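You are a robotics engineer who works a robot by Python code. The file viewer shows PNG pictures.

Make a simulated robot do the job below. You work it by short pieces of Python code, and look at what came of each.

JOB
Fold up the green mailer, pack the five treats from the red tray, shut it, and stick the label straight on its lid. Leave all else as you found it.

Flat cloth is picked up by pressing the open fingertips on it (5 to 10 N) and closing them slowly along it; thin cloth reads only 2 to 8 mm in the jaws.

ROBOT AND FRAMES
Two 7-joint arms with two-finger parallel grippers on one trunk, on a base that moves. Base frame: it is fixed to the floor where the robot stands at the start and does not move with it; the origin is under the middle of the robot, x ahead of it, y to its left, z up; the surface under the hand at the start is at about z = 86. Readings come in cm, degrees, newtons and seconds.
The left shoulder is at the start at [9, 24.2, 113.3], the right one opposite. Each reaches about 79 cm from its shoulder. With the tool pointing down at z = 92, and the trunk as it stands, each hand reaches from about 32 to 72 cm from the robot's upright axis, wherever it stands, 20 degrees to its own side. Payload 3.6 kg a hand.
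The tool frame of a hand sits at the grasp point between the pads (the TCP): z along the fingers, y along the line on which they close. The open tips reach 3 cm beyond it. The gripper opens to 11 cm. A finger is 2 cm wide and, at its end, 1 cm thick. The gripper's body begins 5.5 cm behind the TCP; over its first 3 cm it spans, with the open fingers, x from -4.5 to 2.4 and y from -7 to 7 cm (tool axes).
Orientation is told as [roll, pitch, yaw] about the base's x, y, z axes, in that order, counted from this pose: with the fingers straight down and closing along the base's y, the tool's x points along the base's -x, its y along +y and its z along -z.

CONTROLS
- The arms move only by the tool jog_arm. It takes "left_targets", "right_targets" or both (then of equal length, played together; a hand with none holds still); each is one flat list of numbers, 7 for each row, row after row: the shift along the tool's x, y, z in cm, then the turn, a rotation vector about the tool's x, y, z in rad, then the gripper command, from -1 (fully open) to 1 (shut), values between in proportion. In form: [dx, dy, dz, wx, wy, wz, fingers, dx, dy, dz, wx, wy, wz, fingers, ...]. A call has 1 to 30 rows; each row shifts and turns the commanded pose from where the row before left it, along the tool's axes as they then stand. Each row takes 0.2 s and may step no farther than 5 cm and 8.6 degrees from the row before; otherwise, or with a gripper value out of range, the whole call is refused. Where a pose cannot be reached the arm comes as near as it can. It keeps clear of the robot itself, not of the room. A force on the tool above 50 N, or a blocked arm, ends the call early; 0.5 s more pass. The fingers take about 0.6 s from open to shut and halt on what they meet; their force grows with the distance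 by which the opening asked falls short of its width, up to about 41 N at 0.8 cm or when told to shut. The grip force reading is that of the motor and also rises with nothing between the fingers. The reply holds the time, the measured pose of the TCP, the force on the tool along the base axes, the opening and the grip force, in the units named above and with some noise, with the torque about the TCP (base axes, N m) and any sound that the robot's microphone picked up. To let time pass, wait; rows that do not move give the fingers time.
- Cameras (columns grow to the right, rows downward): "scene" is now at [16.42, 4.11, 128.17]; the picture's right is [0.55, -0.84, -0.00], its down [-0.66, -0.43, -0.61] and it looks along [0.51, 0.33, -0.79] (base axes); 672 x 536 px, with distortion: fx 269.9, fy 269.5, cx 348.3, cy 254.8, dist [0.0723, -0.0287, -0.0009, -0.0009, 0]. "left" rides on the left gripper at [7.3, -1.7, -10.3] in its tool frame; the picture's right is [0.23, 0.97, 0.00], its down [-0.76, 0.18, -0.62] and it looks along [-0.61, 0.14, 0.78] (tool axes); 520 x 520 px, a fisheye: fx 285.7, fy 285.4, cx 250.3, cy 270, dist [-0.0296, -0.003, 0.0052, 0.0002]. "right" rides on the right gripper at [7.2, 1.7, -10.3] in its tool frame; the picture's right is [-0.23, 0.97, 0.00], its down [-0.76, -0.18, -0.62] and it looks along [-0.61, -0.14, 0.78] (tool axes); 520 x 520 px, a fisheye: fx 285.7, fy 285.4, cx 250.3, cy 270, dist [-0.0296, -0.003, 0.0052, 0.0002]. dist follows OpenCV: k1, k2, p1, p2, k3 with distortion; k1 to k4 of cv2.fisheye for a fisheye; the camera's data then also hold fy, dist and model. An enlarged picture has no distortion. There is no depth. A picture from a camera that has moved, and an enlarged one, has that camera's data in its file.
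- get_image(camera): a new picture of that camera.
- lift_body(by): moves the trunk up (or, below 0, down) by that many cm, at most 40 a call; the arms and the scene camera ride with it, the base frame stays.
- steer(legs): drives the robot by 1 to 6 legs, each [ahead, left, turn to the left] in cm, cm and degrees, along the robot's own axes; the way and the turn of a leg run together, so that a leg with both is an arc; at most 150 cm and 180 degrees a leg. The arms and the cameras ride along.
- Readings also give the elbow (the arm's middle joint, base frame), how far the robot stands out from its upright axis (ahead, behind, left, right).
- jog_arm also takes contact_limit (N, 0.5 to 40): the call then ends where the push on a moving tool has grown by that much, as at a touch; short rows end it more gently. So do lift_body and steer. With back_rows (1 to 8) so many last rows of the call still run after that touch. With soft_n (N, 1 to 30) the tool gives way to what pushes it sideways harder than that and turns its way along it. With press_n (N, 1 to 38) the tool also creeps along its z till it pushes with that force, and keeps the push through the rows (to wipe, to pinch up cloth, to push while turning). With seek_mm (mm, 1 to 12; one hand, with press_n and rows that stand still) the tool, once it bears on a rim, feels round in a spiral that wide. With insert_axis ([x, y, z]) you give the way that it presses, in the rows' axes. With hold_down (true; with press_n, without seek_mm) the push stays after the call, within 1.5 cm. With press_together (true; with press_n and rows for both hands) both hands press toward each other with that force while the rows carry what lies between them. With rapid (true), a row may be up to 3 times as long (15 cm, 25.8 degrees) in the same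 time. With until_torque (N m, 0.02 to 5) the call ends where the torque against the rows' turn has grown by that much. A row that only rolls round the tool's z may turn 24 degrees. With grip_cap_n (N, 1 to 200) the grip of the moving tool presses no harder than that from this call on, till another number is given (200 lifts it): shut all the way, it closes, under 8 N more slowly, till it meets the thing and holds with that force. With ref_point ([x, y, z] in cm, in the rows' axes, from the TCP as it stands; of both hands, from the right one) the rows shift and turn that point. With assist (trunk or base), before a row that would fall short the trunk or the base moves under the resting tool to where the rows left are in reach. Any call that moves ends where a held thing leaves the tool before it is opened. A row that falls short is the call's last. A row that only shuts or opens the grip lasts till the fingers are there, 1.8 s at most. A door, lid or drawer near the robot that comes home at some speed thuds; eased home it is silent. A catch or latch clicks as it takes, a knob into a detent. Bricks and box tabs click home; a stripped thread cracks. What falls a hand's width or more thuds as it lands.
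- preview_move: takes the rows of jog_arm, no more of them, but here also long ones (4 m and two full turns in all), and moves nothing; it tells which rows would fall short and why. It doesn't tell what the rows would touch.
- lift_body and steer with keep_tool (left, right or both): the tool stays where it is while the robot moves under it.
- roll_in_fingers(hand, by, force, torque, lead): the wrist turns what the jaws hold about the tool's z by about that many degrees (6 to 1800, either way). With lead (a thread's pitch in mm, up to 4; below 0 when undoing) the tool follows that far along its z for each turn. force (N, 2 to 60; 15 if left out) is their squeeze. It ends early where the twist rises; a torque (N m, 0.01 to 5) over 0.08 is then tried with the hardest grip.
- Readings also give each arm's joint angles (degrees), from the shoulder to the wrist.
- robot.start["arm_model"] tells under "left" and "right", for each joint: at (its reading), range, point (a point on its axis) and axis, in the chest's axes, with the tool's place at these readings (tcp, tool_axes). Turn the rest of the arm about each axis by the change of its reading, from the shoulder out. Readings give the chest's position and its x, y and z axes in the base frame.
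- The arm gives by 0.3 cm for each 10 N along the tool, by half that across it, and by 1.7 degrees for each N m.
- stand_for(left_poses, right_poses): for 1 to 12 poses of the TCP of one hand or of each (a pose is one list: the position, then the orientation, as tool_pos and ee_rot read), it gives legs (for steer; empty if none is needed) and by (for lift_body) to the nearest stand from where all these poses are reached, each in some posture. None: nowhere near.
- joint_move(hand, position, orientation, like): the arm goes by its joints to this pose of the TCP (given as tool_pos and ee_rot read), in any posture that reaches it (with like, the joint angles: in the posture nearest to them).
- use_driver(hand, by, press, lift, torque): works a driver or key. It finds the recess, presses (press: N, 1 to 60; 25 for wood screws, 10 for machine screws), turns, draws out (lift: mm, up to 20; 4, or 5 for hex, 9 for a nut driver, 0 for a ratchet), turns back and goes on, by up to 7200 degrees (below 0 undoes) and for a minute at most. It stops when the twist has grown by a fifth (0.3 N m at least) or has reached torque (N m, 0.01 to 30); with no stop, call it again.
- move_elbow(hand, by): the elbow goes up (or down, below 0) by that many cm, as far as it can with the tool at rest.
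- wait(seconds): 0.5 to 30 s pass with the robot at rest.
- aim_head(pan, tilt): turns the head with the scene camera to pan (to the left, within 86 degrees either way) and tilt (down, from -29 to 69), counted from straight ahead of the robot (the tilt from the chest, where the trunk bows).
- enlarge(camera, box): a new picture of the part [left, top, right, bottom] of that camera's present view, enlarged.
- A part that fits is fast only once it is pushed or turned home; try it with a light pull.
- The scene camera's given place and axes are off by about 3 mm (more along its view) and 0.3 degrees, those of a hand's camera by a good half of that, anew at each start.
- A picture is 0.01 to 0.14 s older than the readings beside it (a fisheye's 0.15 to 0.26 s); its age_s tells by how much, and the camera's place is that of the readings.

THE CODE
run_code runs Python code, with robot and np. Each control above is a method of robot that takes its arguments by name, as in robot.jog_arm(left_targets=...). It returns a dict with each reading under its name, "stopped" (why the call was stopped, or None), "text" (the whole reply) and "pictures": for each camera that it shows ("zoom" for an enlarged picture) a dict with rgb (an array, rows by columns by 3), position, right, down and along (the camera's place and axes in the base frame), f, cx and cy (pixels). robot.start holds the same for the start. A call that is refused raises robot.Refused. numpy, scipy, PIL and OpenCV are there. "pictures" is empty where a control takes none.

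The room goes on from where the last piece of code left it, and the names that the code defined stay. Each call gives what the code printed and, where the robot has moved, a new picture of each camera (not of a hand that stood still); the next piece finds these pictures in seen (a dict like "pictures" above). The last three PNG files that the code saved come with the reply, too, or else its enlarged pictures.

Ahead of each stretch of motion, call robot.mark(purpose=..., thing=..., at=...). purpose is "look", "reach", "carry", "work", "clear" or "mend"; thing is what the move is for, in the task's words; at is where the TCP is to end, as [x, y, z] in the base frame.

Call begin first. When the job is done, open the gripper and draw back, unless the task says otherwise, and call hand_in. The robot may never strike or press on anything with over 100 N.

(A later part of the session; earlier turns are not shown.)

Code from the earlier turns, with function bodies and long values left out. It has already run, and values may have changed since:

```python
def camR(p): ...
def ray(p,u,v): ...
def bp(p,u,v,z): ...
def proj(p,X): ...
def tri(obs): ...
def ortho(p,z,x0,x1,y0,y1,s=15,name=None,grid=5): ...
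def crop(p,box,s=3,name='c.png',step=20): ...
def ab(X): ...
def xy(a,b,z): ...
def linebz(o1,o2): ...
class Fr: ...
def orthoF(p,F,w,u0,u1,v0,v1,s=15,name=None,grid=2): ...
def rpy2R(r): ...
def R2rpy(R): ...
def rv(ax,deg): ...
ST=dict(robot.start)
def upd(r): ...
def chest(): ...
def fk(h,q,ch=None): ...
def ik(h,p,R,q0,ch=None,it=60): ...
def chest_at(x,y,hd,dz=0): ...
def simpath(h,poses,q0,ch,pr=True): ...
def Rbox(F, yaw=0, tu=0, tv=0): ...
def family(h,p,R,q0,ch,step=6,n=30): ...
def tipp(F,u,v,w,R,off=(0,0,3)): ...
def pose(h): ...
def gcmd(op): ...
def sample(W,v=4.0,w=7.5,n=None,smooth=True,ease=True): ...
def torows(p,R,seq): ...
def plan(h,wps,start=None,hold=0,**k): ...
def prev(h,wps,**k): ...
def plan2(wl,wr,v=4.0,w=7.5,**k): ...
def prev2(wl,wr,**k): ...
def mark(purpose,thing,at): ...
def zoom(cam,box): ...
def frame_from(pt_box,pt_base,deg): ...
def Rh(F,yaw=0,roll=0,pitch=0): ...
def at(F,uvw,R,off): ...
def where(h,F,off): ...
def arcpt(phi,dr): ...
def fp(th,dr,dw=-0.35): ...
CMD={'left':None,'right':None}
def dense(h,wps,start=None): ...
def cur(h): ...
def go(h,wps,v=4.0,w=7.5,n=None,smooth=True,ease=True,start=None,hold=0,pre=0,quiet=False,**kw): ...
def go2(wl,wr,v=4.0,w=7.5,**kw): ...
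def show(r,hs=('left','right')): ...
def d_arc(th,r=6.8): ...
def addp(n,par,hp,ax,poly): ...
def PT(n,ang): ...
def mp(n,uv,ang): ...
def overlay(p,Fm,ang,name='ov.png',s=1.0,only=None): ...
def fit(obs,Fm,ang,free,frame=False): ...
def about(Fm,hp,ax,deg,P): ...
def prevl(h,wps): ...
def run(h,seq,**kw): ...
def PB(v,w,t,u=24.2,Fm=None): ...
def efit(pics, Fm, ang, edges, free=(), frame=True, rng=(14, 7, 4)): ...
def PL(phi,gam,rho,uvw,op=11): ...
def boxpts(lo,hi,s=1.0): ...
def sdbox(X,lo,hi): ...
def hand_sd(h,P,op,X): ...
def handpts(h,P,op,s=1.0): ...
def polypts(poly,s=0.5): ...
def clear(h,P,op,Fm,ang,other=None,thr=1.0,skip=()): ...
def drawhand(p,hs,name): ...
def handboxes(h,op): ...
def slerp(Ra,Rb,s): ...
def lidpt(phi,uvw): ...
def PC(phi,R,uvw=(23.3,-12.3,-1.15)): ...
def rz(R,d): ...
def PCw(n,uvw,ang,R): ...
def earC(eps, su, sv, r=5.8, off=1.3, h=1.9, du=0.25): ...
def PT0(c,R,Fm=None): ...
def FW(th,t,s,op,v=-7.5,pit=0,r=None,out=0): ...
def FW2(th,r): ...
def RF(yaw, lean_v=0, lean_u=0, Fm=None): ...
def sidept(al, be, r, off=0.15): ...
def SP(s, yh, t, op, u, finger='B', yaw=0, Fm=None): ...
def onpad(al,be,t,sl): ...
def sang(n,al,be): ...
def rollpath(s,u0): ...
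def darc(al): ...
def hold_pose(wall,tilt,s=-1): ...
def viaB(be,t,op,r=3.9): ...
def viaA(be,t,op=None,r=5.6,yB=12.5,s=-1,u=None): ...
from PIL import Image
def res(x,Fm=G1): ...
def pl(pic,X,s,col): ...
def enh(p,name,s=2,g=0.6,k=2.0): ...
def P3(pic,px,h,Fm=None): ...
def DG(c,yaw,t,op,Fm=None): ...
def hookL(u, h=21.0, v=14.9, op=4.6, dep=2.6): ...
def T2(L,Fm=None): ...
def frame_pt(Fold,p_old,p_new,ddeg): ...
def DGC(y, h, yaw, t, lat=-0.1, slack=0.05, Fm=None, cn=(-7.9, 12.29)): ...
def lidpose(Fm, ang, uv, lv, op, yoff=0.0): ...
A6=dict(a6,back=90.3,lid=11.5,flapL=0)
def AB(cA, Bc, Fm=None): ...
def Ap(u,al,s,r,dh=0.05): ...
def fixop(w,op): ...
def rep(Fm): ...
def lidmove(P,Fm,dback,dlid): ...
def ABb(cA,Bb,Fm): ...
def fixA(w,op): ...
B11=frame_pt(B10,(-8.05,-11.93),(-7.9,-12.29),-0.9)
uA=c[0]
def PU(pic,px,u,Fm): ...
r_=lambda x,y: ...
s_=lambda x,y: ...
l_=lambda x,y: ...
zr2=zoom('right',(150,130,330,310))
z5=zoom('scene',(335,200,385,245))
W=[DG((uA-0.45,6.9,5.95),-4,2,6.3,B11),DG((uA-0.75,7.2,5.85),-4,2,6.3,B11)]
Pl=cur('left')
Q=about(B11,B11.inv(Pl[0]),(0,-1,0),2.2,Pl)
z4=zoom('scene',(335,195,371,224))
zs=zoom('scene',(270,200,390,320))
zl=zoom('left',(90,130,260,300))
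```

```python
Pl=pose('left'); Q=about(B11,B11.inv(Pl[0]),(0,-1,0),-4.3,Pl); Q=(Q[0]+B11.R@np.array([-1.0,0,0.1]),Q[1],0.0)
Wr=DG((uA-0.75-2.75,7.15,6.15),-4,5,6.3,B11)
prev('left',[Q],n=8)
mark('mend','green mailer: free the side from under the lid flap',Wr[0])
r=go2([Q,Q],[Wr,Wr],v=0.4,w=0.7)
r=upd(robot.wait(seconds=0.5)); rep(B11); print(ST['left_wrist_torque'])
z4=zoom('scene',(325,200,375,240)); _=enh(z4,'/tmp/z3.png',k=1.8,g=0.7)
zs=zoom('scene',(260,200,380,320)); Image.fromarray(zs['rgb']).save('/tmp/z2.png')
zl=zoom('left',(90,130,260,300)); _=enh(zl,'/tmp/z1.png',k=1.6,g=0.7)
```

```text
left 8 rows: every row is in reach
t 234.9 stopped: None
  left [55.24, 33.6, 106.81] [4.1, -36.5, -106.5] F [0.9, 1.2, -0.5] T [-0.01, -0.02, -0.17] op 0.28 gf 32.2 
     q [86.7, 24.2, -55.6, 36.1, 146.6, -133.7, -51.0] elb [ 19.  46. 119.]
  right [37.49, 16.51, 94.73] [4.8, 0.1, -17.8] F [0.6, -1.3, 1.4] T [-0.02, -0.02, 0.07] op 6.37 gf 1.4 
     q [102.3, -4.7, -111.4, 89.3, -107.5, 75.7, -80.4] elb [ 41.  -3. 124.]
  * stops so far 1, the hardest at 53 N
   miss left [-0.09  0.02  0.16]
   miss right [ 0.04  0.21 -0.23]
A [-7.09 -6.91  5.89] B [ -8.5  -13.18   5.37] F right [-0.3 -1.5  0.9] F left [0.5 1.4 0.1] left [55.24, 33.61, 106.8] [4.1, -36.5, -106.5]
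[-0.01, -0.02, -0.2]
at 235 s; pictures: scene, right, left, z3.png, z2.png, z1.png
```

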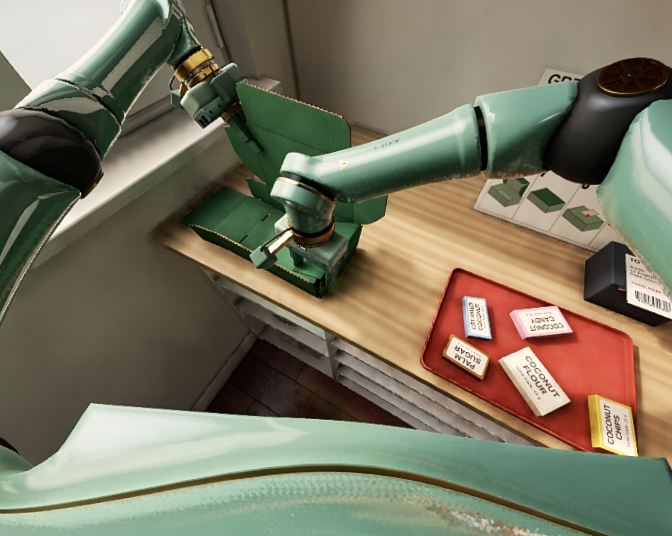

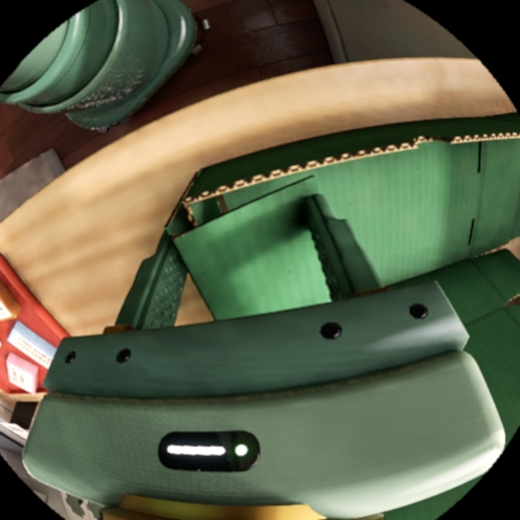

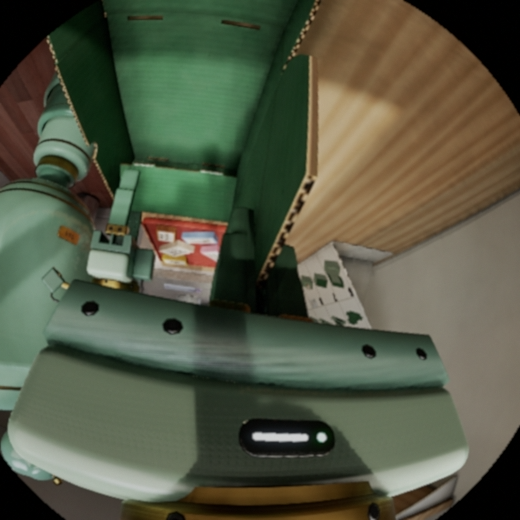

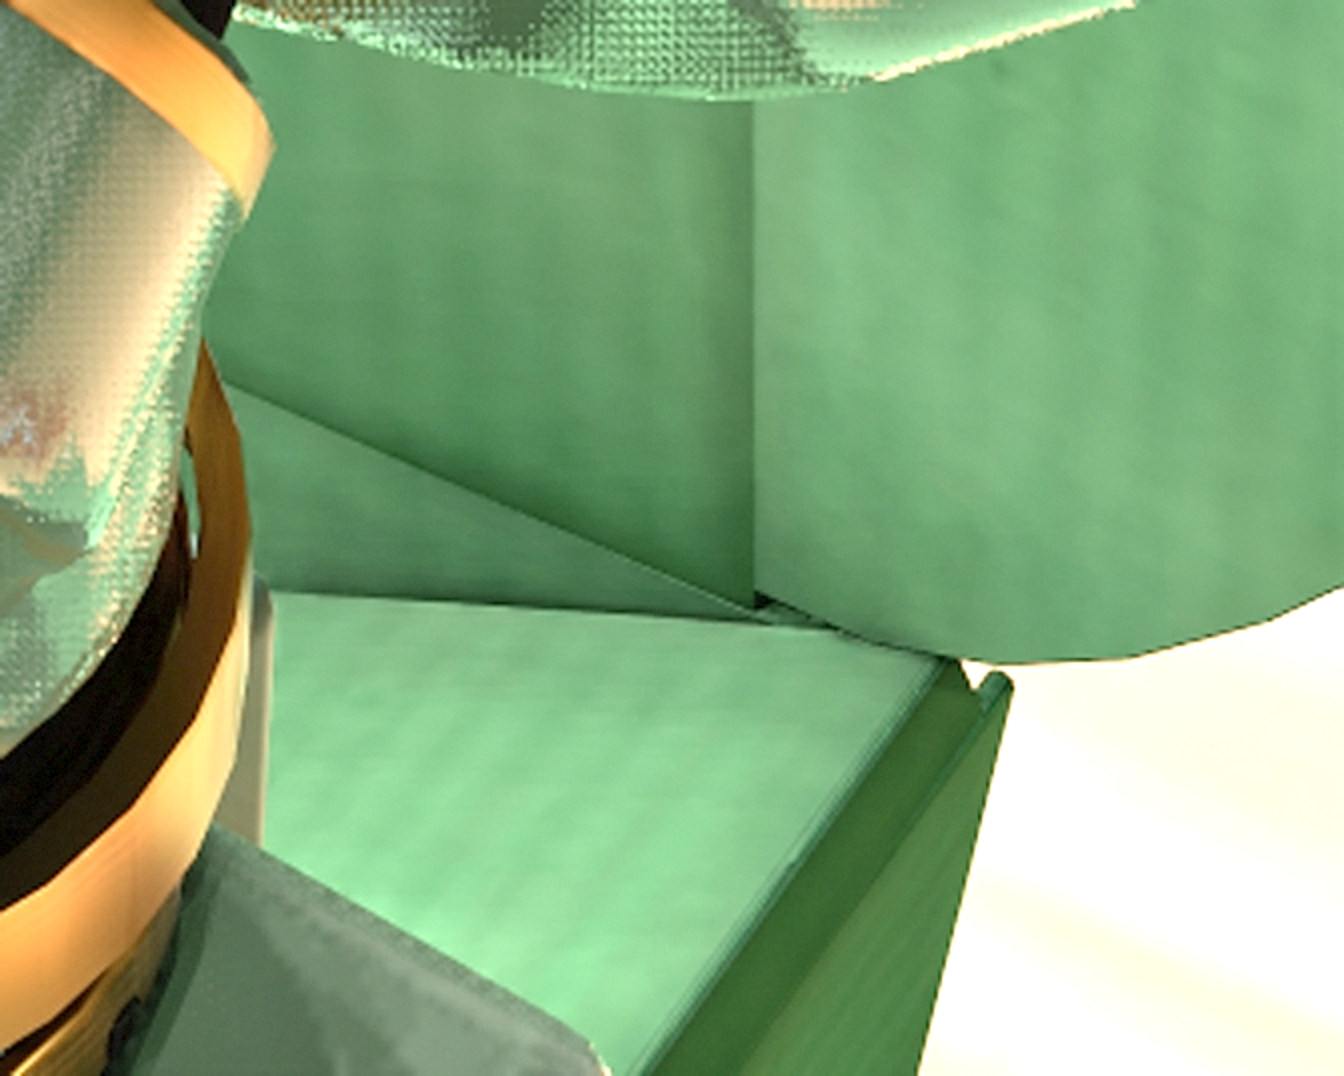

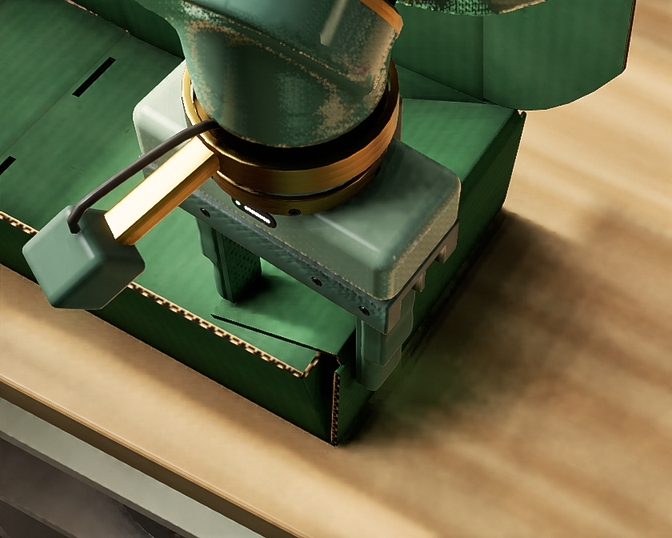

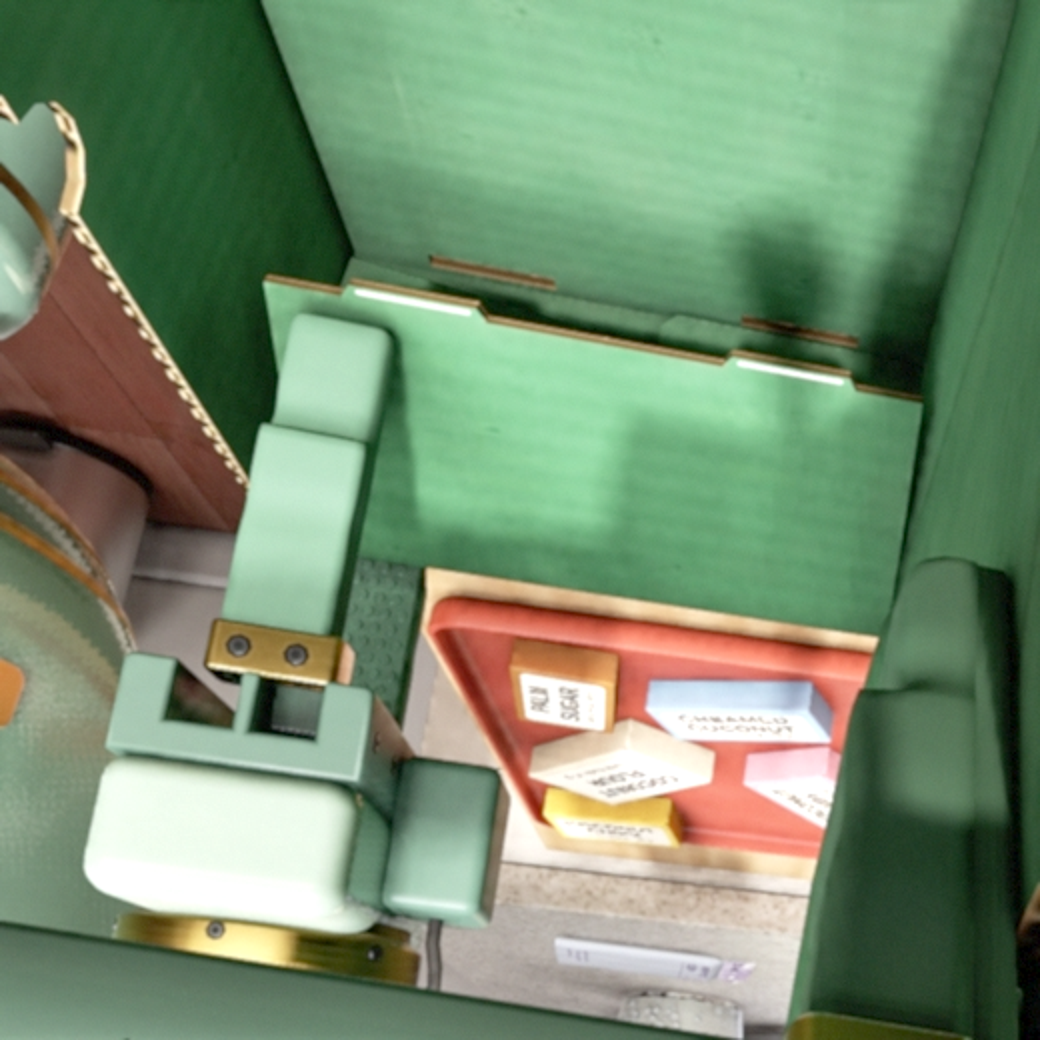

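```python
Wr=DG((uA-3.5,7.2,6.1),-4,5,6.75,B11)
mark('mend','green mailer: free the side from under the lid flap',Wr[0])
r=go('right',[Wr],n=3,quiet=True)
Pl=cur('left'); Q1=(Pl[0]+np.array([0,0,-0.6]),Pl[1],0.0); Q2=(Q1[0]+B11.R@np.array([0.75,0,0]),Pl[1],0.0)
prev('left',[Q1,Q2],n=8)
mark('mend','green mailer: free the side from under the lid flap',Q2[0])
r=go('left',[Q1,Q1,Q2],n=8,smooth=False,hold=3); rep(B11); print(ST['left_wrist_torque'])
z4=zoom('scene',(325,200,375,240)); _=enh(z4,'/tmp/z3.png',k=1.8,g=0.7)
zs=zoom('scene',(260,200,380,320)); Image.fromarray(zs['rgb']).save('/tmp/z2.png')
zl=zoom('left',(90,130,260,300)); _=enh(zl,'/tmp/z1.png',k=1.6,g=0.7)
```

```text
left 8 rows: every row is in reach
t 238.7 stopped: None
  left [55.8, 33.51, 106.31] [3.6, -37.3, -106.3] F [-0.9, 2.0, 8.3] T [-0.29, 0.27, -0.06] op 0.28 gf 32.3 
     q [88.1, 20.9, -55.3, 28.9, 145.8, -135.0, -53.6] elb [ 20.  44. 119.]
  * left_mean force [-0.56, 2.3, 8.49]
  * right_mean force [0.48, -0.13, 0.78]
  * stops so far 1, the hardest at 53 N
   rows 11 miss [-0.26  0.11  0.26] 0.9 deg
A [-7.   -6.93  6.  ] B [ -8.44 -13.62   5.39] F right [ 0.5 -0.   0.8] F left [-1.1  2.1  8.5] left [55.8, 33.51, 106.31] [3.6, -37.3, -106.3]
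[-0.29, 0.27, -0.06]
at 239 s; pictures: scene, right, left, z3.png, z2.png, z1.png
```

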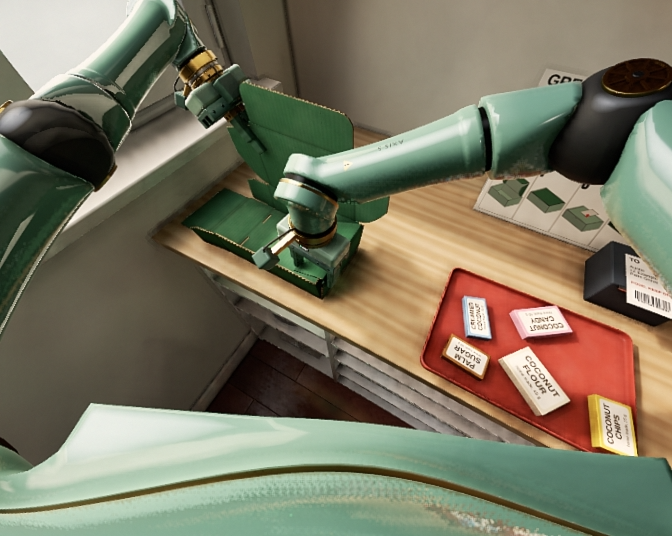

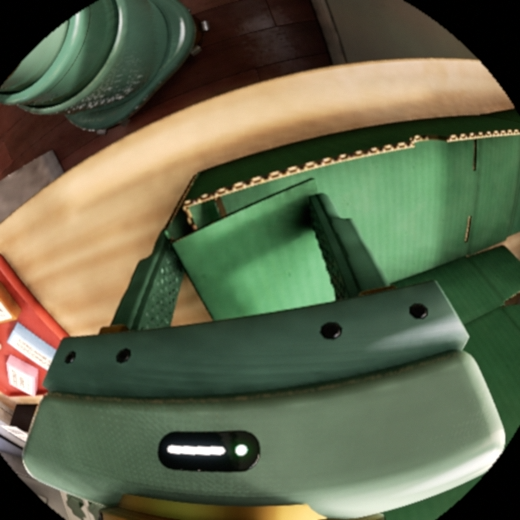

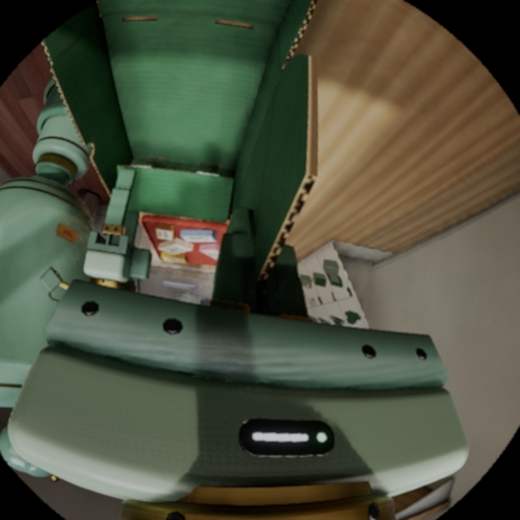

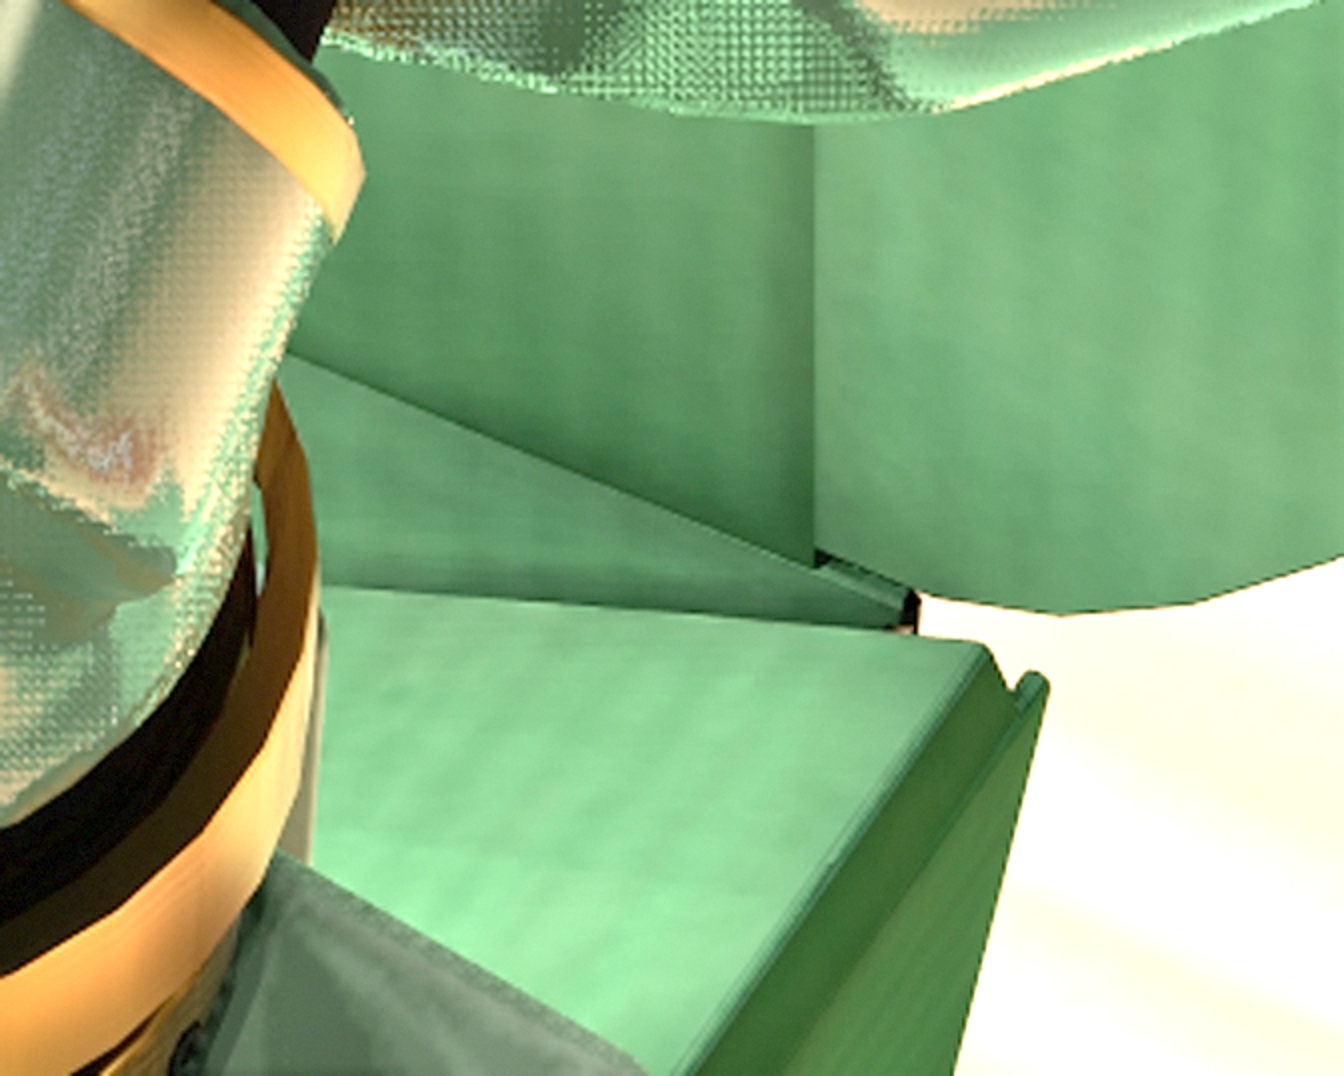

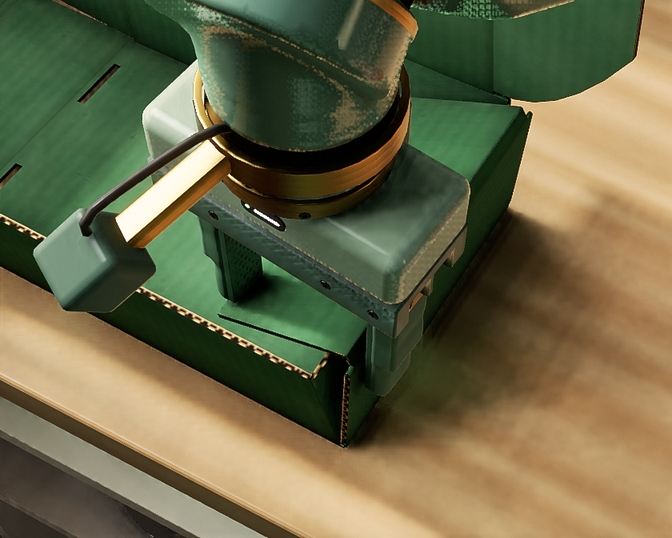

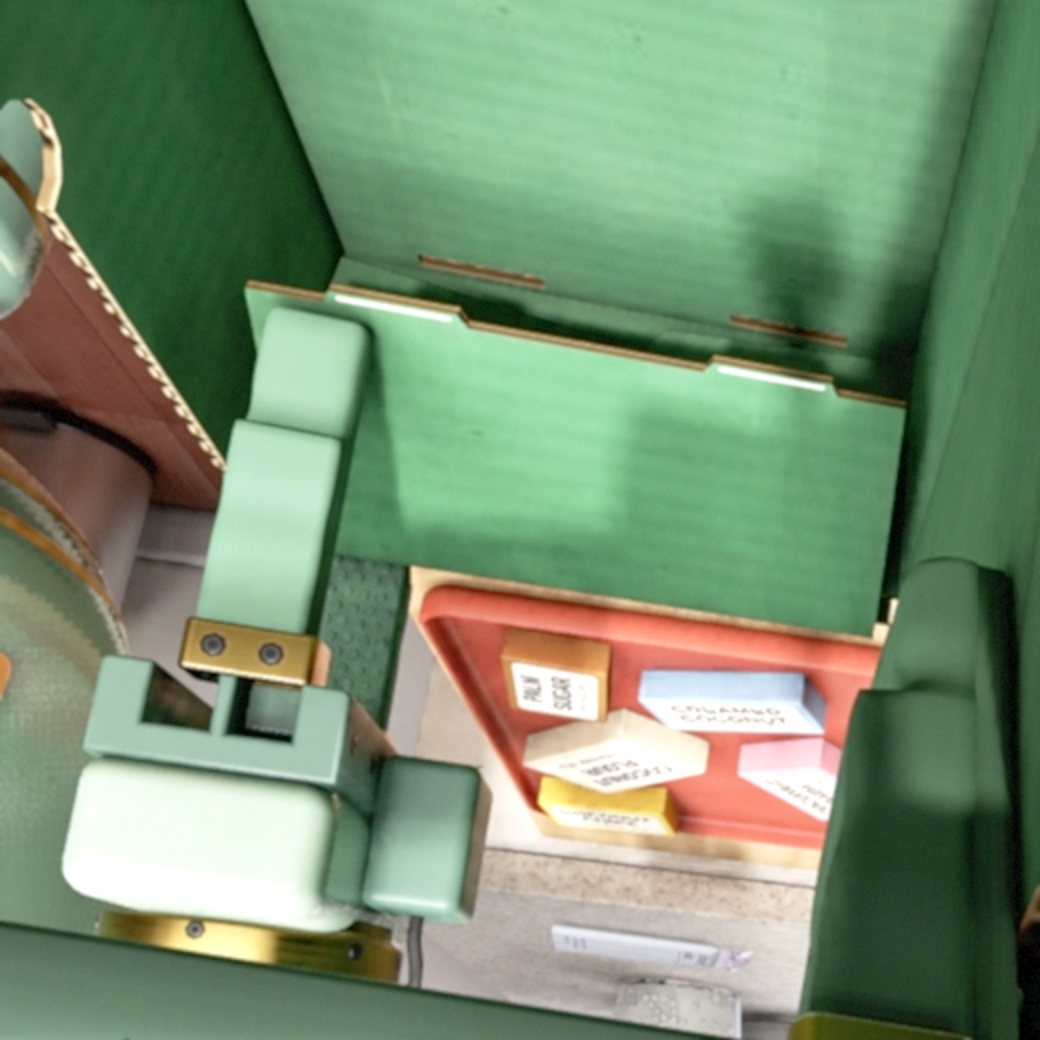

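```python
zr2=zoom('right',(150,140,330,320)); _=enh(zr2,'/tmp/z1.png',k=1.8,g=0.7)
print('scene FR bottom',np.round(P3(zs,(345,446),0.1,B11),2),'BR bottom',np.round(P3(zs,(511,209),0.1,B11),2),'outer top B',np.round(P3(zs,(533,113),8.0,B11),2),'outer top F',np.round(P3(zs,(351,373),8.0,B11),2),'F top',np.round(P3(zs,(313,378),7.65,B11),2),'end F',np.round(P3(zs,(219,314),5.5,B11),2))
print('left slots',np.round(P3(zl,(420/2,254/2),0.28,B11),2),np.round(P3(zl,(848/2,335/2),0.28,B11),2),'corner',np.round(P3(zl,(344/2,257/2),0.3,B11),2))
```

```text
scene FR bottom [ -9.89 -12.67   0.1 ] BR bottom [  5.75 -12.97   0.1 ] outer top B [  5.83 -13.79   8.  ] outer top F [ -9.98 -13.74   8.  ] F top [-10.77 -12.4    7.65] end F [-9.22 -6.23  5.5 ]
left slots [ -7.81 -11.96   0.28] [  3.77 -11.91   0.28] corner [ -9.94 -12.71   0.3 ]
at 239 s; pictures: z1.png
```

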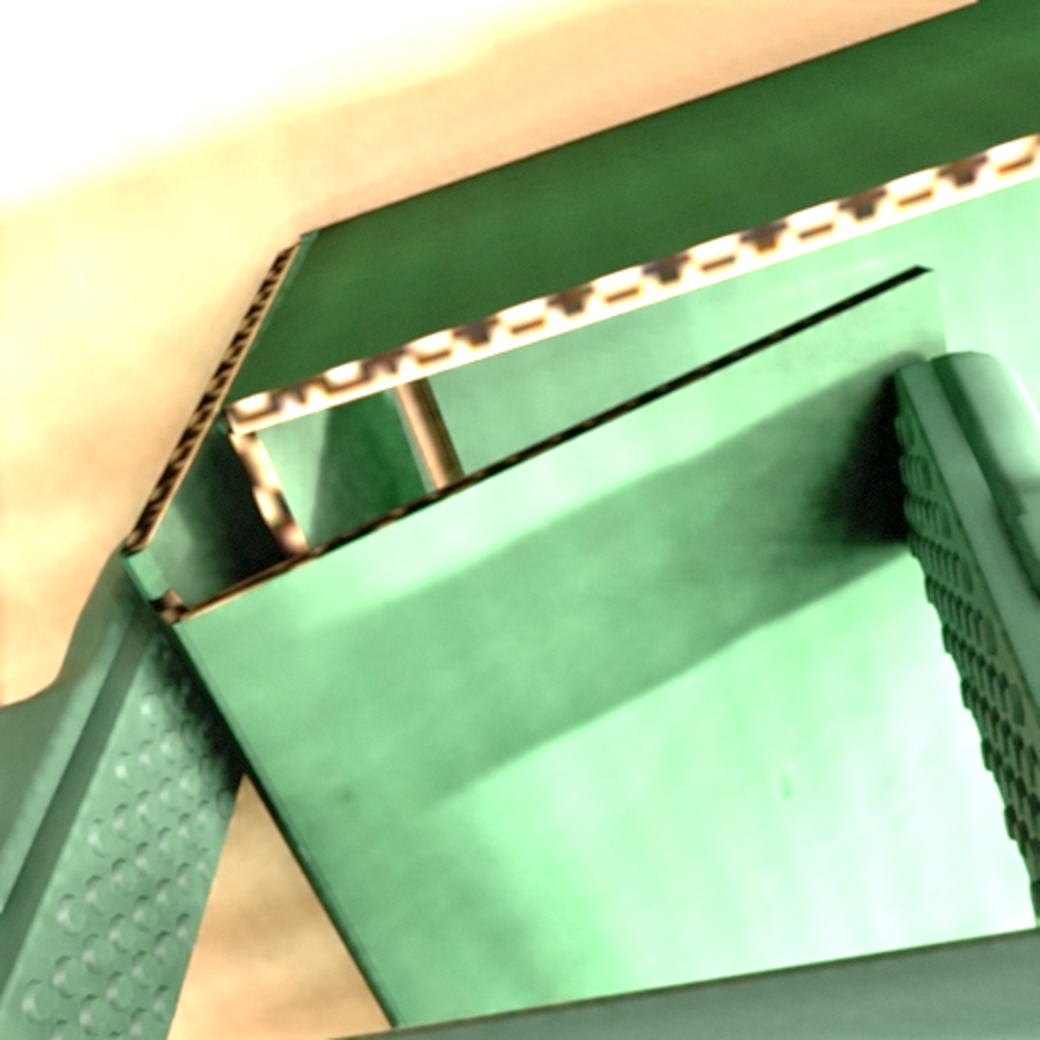

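```python
off=np.array([0.0,0.2,0])
for nm,px,h in[('F top outer',(222,412),7.65),('O top',(121,553),8.0),('apex F',(174,626),8.5),('bottom corner',(299,240),0.2),('front top far',(1040,133),7.65),('apex far',(396,1026),8.5),('end F',(931,269),5.5),('ear top in0',(252,432),7.65),('ear top in1',(309,550),7.8),('A front tip',(895,372),6.0)]:
    print(nm,np.round(P3(zr2,(px[0]/2,px[1]/2),h,B11)+off,2))
p,R=pose('right'); op=ST['right_opening']; print('A front tip model',np.round(B11.inv(p+R@np.array([1,op/2,3])),2))
def under(al,s,y):
    be=180-al+s; a=np.radians(al); b=np.radians(al+be/2)
    ya=12.15+7.8*np.cos(a)+0.65*np.cos(b); ha=0.2+7.8*np.sin(a)+0.65*np.sin(b)
    return ha-0.14/np.cos(np.radians(s))-(ya-y)*np.tan(np.radians(s)),ya,ha
for al in(83,84,85,86,87,88,89,90):
    print(al,[(s,round(under(al,s,11.73)[0],2)) for s in(20,25,30,35,40,45,50,55,60)])
```

```text
F top outer [-11.32 -12.61   7.65]
O top [-10.58 -13.83   8.  ]
apex F [-10.04 -13.54   8.5 ]
bottom corner [-10.44 -12.88   0.2 ]
front top far [-11.36  -5.85   7.65]
apex far [ -4.91 -13.6    8.5 ]
end F [-9.69 -6.35  5.5 ]
ear top in0 [-11.08 -12.45   7.65]
ear top in1 [ -9.99 -12.41   7.8 ]
A front tip [-9.03 -6.94  6.  ]
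A front tip model [-8.99 -6.8   6.02]
83 [(20, np.float64(7.88)), (25, np.float64(7.78)), (30, np.float64(7.66)), (35, np.float64(7.54)), (40, np.float64(7.4)), (45, np.float64(7.24)), (50, np.float64(7.06)), (55, np.float64(6.84)), (60, np.float64(6.56))]
84 [(20, np.float64(7.95)), (25, np.float64(7.85)), (30, np.float64(7.75)), (35, np.float64(7.64)), (40, np.float64(7.52)), (45, np.float64(7.39)), (50, np.float64(7.23)), (55, np.float64(7.05)), (60, np.float64(6.81))]
85 [(20, np.float64(8.0)), (25, np.float64(7.92)), (30, np.float64(7.84)), (35, np.float64(7.75)), (40, np.float64(7.65)), (45, np.float64(7.54)), (50, np.float64(7.41)), (55, np.float64(7.25)), (60, np.float64(7.05))]
86 [(20, np.float64(8.06)), (25, np.float64(7.99)), (30, np.float64(7.93)), (35, np.float64(7.85)), (40, np.float64(7.77)), (45, np.float64(7.68)), (50, np.float64(7.58)), (55, np.float64(7.45)), (60, np.float64(7.3))]
87 [(20, np.float64(8.12)), (25, np.float64(8.06)), (30, np.float64(8.01)), (35, np.float64(7.95)), (40, np.float64(7.89)), (45, np.float64(7.82)), (50, np.float64(7.74)), (55, np.float64(7.65)), (60, np.float64(7.54))]
88 [(20, np.float64(8.17)), (25, np.float64(8.13)), (30, np.float64(8.09)), (35, np.float64(8.05)), (40, np.float64(8.01)), (45, np.float64(7.96)), (50, np.float64(7.91)), (55, np.float64(7.85)), (60, np.float64(7.78))]
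89 [(20, np.float64(8.22)), (25, np.float64(8.19)), (30, np.float64(8.17)), (35, np.float64(8.15)), (40, np.float64(8.12)), (45, np.float64(8.1)), (50, np.float64(8.07)), (55, np.float64(8.04)), (60, np.float64(8.01))]
90 [(20, np.float64(8.26)), (25, np.float64(8.25)), (30, np.float64(8.25)), (35, np.float64(8.24)), (40, np.float64(8.23)), (45, np.float64(8.23)), (50, np.float64(8.23)), (55, np.float64(8.24)), (60, np.float64(8.25))]
at 239 s; pictures: none, as the robot has not moved
```

```python
B12=frame_pt(B11,(-10.3,-12.8),(-7.9,-12.29),-0.4)
CMD['right']=None
c=where('right',B12,(-1,ST['right_opening']/2,3)); print('A',np.round(c,2),np.round(Ap(0,82.7,23,6.7),2)); uA=c[0]
W=[AB((uA,-c[1],c[2]),(-7.2,13.5,5.1),B12),AB((uA,-c[1],c[2]),(-8.45,13.0,4.6),B12),AB(Ap(uA,90.5,26,6.65),(-8.33,12.05,4.35),B12),AB(Ap(uA+0.1,91,38,6.45),(-8.0,12.08,3.75),B12)]
mark('work','green mailer: right side wall',W[-1][0])
r=go('right',W,v=0.35,w=3.0,hold=3); rep(B12)
zr2=zoom('right',(130,140,350,360)); _=enh(zr2,'/tmp/z1.png',k=1.8,g=0.7)
zs=zoom('scene',(260,200,380,320)); Image.fromarray(zs['rgb']).save('/tmp/z2.png')
zl=zoom('left',(90,110,260,280)); _=enh(zl,'/tmp/z3.png',k=1.6,g=0.7)
```

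```text
A [-4.64 -6.39  6.  ] [0.   6.4  5.85]
yaw -12.2 t 6.9 op 7.54 [-4.64  6.39  6.  ] (-7.2, 13.5, 5.1)
yaw -22.5 t 10.5 op 7.69 [-4.64  6.39  6.  ] (-8.45, 13.0, 4.6)
yaw -21.7 t 9.2 op 7.56 [-4.64  5.49  5.56] (-8.33, 12.05, 4.35)
yaw -22.2 t 5.8 op 6.74 [-4.54  6.25  4.43] (-8.0, 12.08, 3.75)
t 242.5 stopped: None
  right [36.55, 17.08, 93.2] [5.8, -0.5, -36.9] F [-2.5, -1.0, 0.8] T [0.04, 0.01, 0.0] op 6.74 gf 0.9 
     q [99.9, -6.8, -111.9, 89.4, -113.1, 76.4, -57.2] elb [ 41.  -2. 123.]
  * left_mean force [-0.53, 1.31, 7.94]
  * right_mean force [-0.86, -0.11, 1.28]
  * stops so far 1, the hardest at 53 N
   rows 18 miss [-0.16 -0.12  0.03] 0.6 deg
A [-4.63 -6.43  4.46] B [ -8.11 -12.24   3.77] F right [-0.8 -0.3  1.3] F left [-0.8  1.1  7.9] left [55.83, 33.47, 106.31] [3.9, -37.1, -106.4]
at 242 s; pictures: scene, right, z1.png, z2.png, z3.png
```

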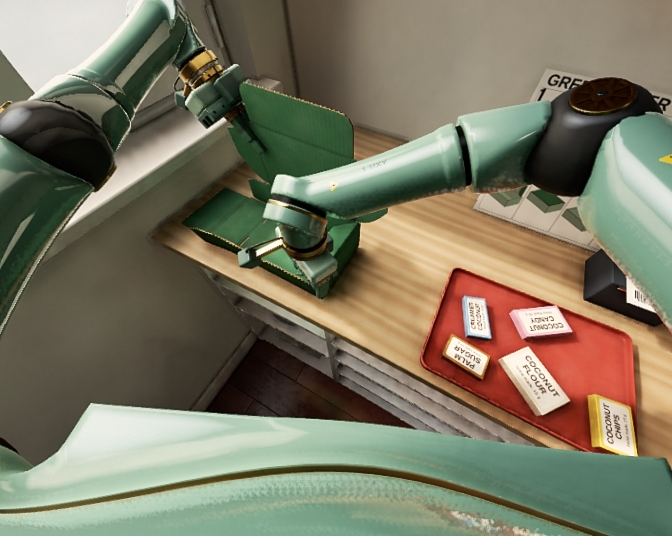

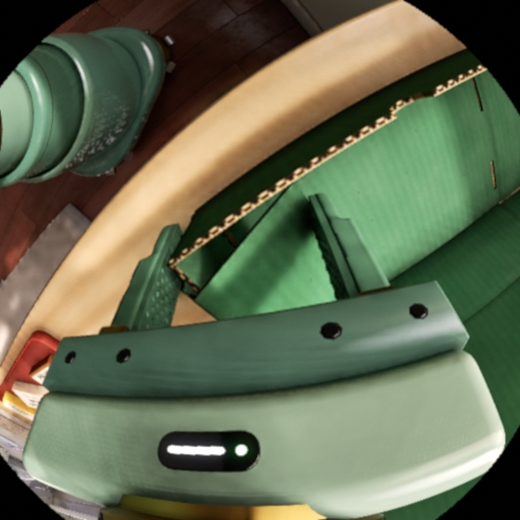

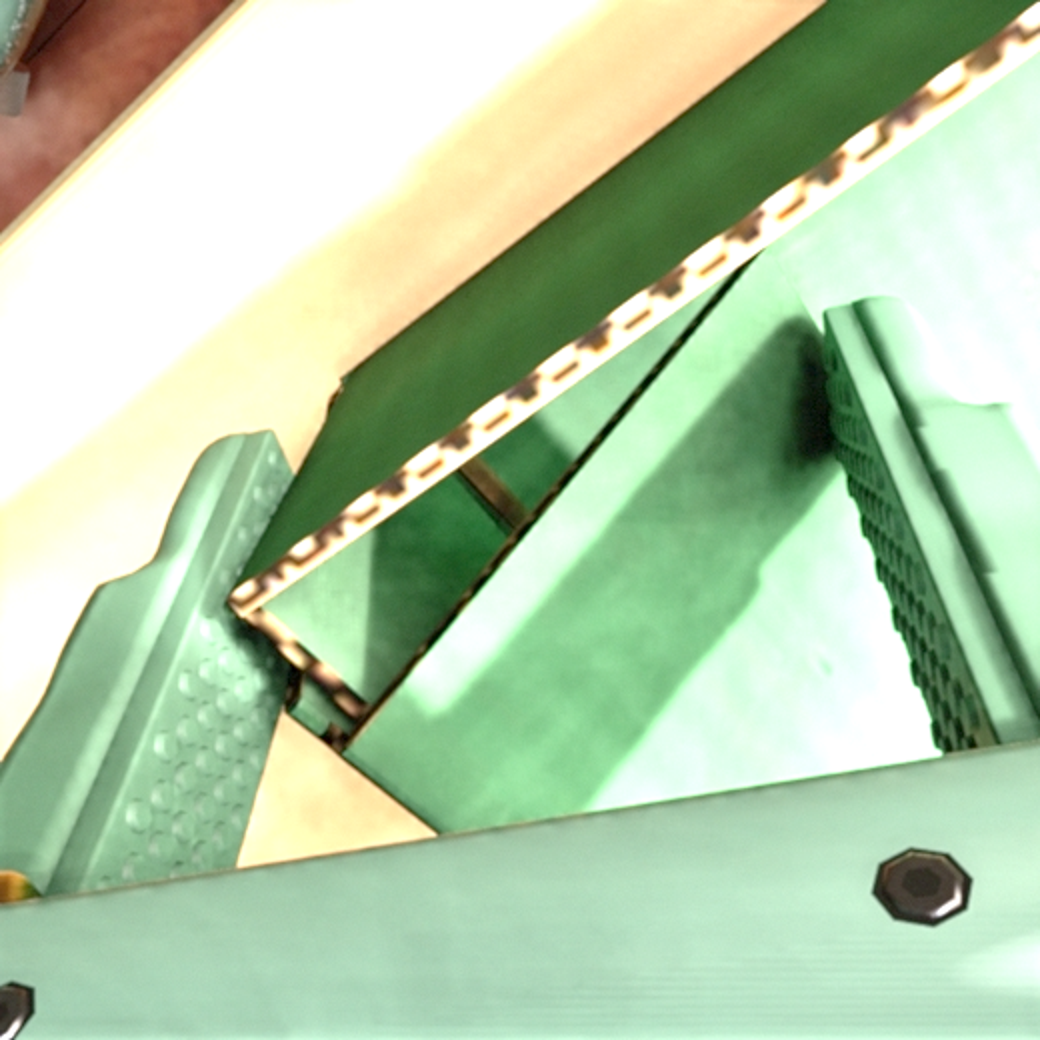

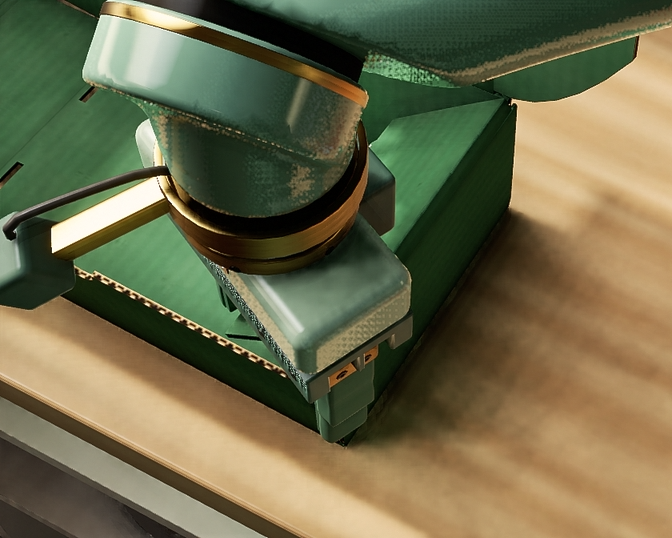

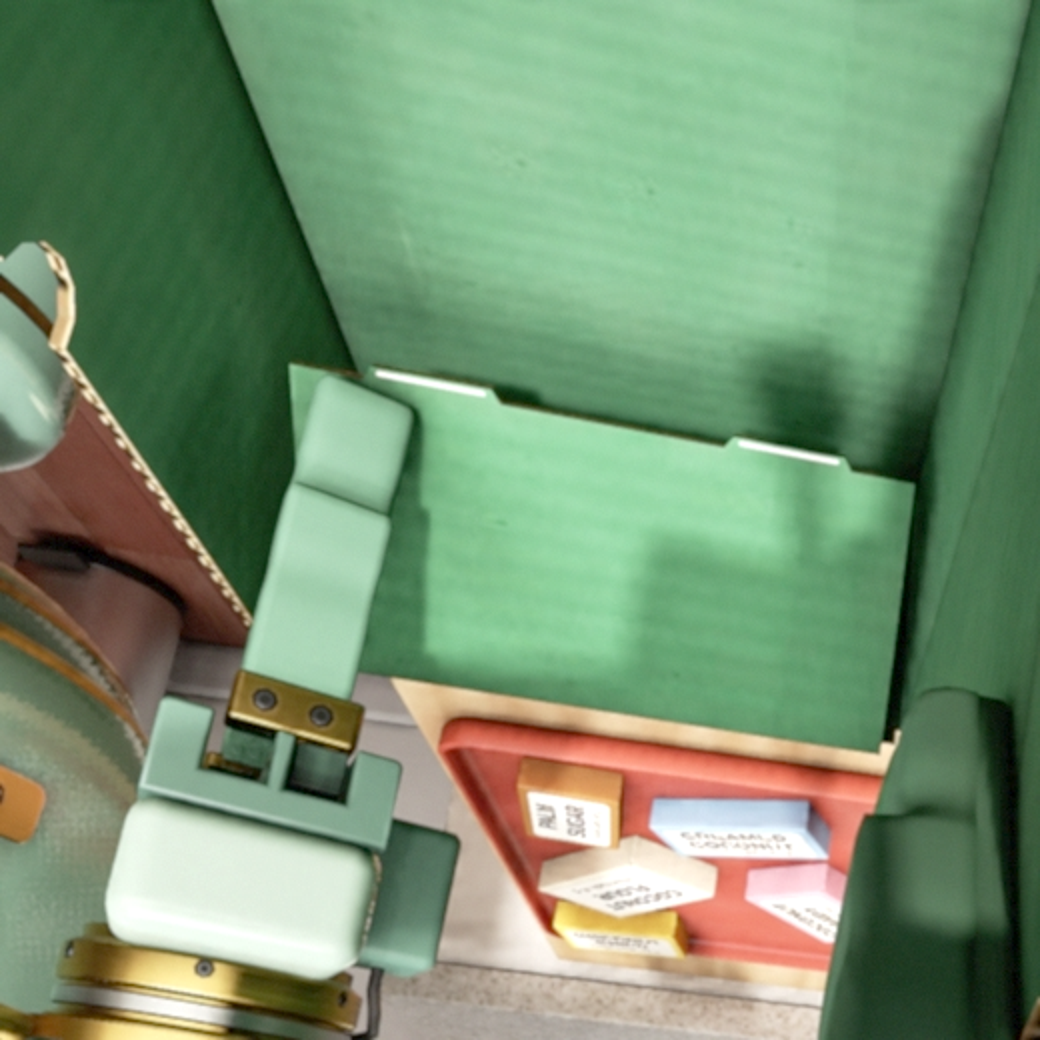

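```python
off=np.array([0.12,0.27,0])
for nm,px,h in[('F top outer',(229,603),7.65),('O top',(286,712),8.0),('apex F',(342,752),8.4),('bottom corner',(338,383),0.15)]:
    print(nm,np.round(P3(zr2,(px[0]/2,px[1]/2),h,B12)+off,2))
W=[AB(Ap(uA+0.05,90.5,50,6.2),(-7.98,12.1,3.6),B12),AB(Ap(uA+0.05,90.5,62,5.9),(-7.88,12.12,3.1),B12),AB(Ap(uA-0.2,90.5,72,5.7),(-7.85,12.15,2.8),B12)]
mark('work','green mailer: right side wall',W[-1][0])
r=go('right',W,n=9,hold=3); rep(B12)
zr2=zoom('right',(130,140,350,360)); _=enh(zr2,'/tmp/z1.png',k=1.8,g=0.7)
zs=zoom('scene',(260,200,380,320)); Image.fromarray(zs['rgb']).save('/tmp/z2.png')
zl=zoom('left',(90,110,260,280)); _=enh(zl,'/tmp/z3.png',k=1.6,g=0.7)
```

```text
F top outer [ -9.11 -12.03   7.65]
O top [ -7.89 -12.39   8.  ]
apex F [ -7.34 -12.08   8.4 ]
bottom corner [ -7.83 -12.33   0.15]
yaw -25.8 t -0.3 op 5.73 [-4.59  7.37  3.57] (-7.98, 12.1, 3.6)
yaw -30.8 t -1.0 op 4.75 [-4.59  8.55  3.02] (-7.88, 12.12, 3.1)
yaw -34.5 t -1.1 op 3.86 [-4.84  9.54  2.72] (-7.85, 12.15, 2.8)
t 244.9 stopped: None
  right [36.46, 16.25, 92.83] [1.4, 1.1, -46.8] F [-1.3, 5.7, 25.3] T [1.18, -0.36, 1.11] op 4.54 gf 32.3 
     q [98.6, -6.3, -111.2, 87.0, -109.8, 79.2, -52.9] elb [ 41.  -2. 122.]
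  * left_mean force [0.59, 1.48, 7.1]
  * right_mean force [-0.31, 7.55, 24.87]
  * stops so far 1, the hardest at 53 N
   rows 12 miss [-0.06  0.29  0.97] 3.5 deg
A [-4.8  -8.77  3.77] B [ -8.08 -12.06   3.68] F right [-2.2  7.2 24.9] F left [0.2 1.6 7.1] left [55.76, 33.48, 106.31] [4.2, -36.9, -107.0]
at 247 s; pictures: scene, right, z1.png, z2.png, z3.png
```

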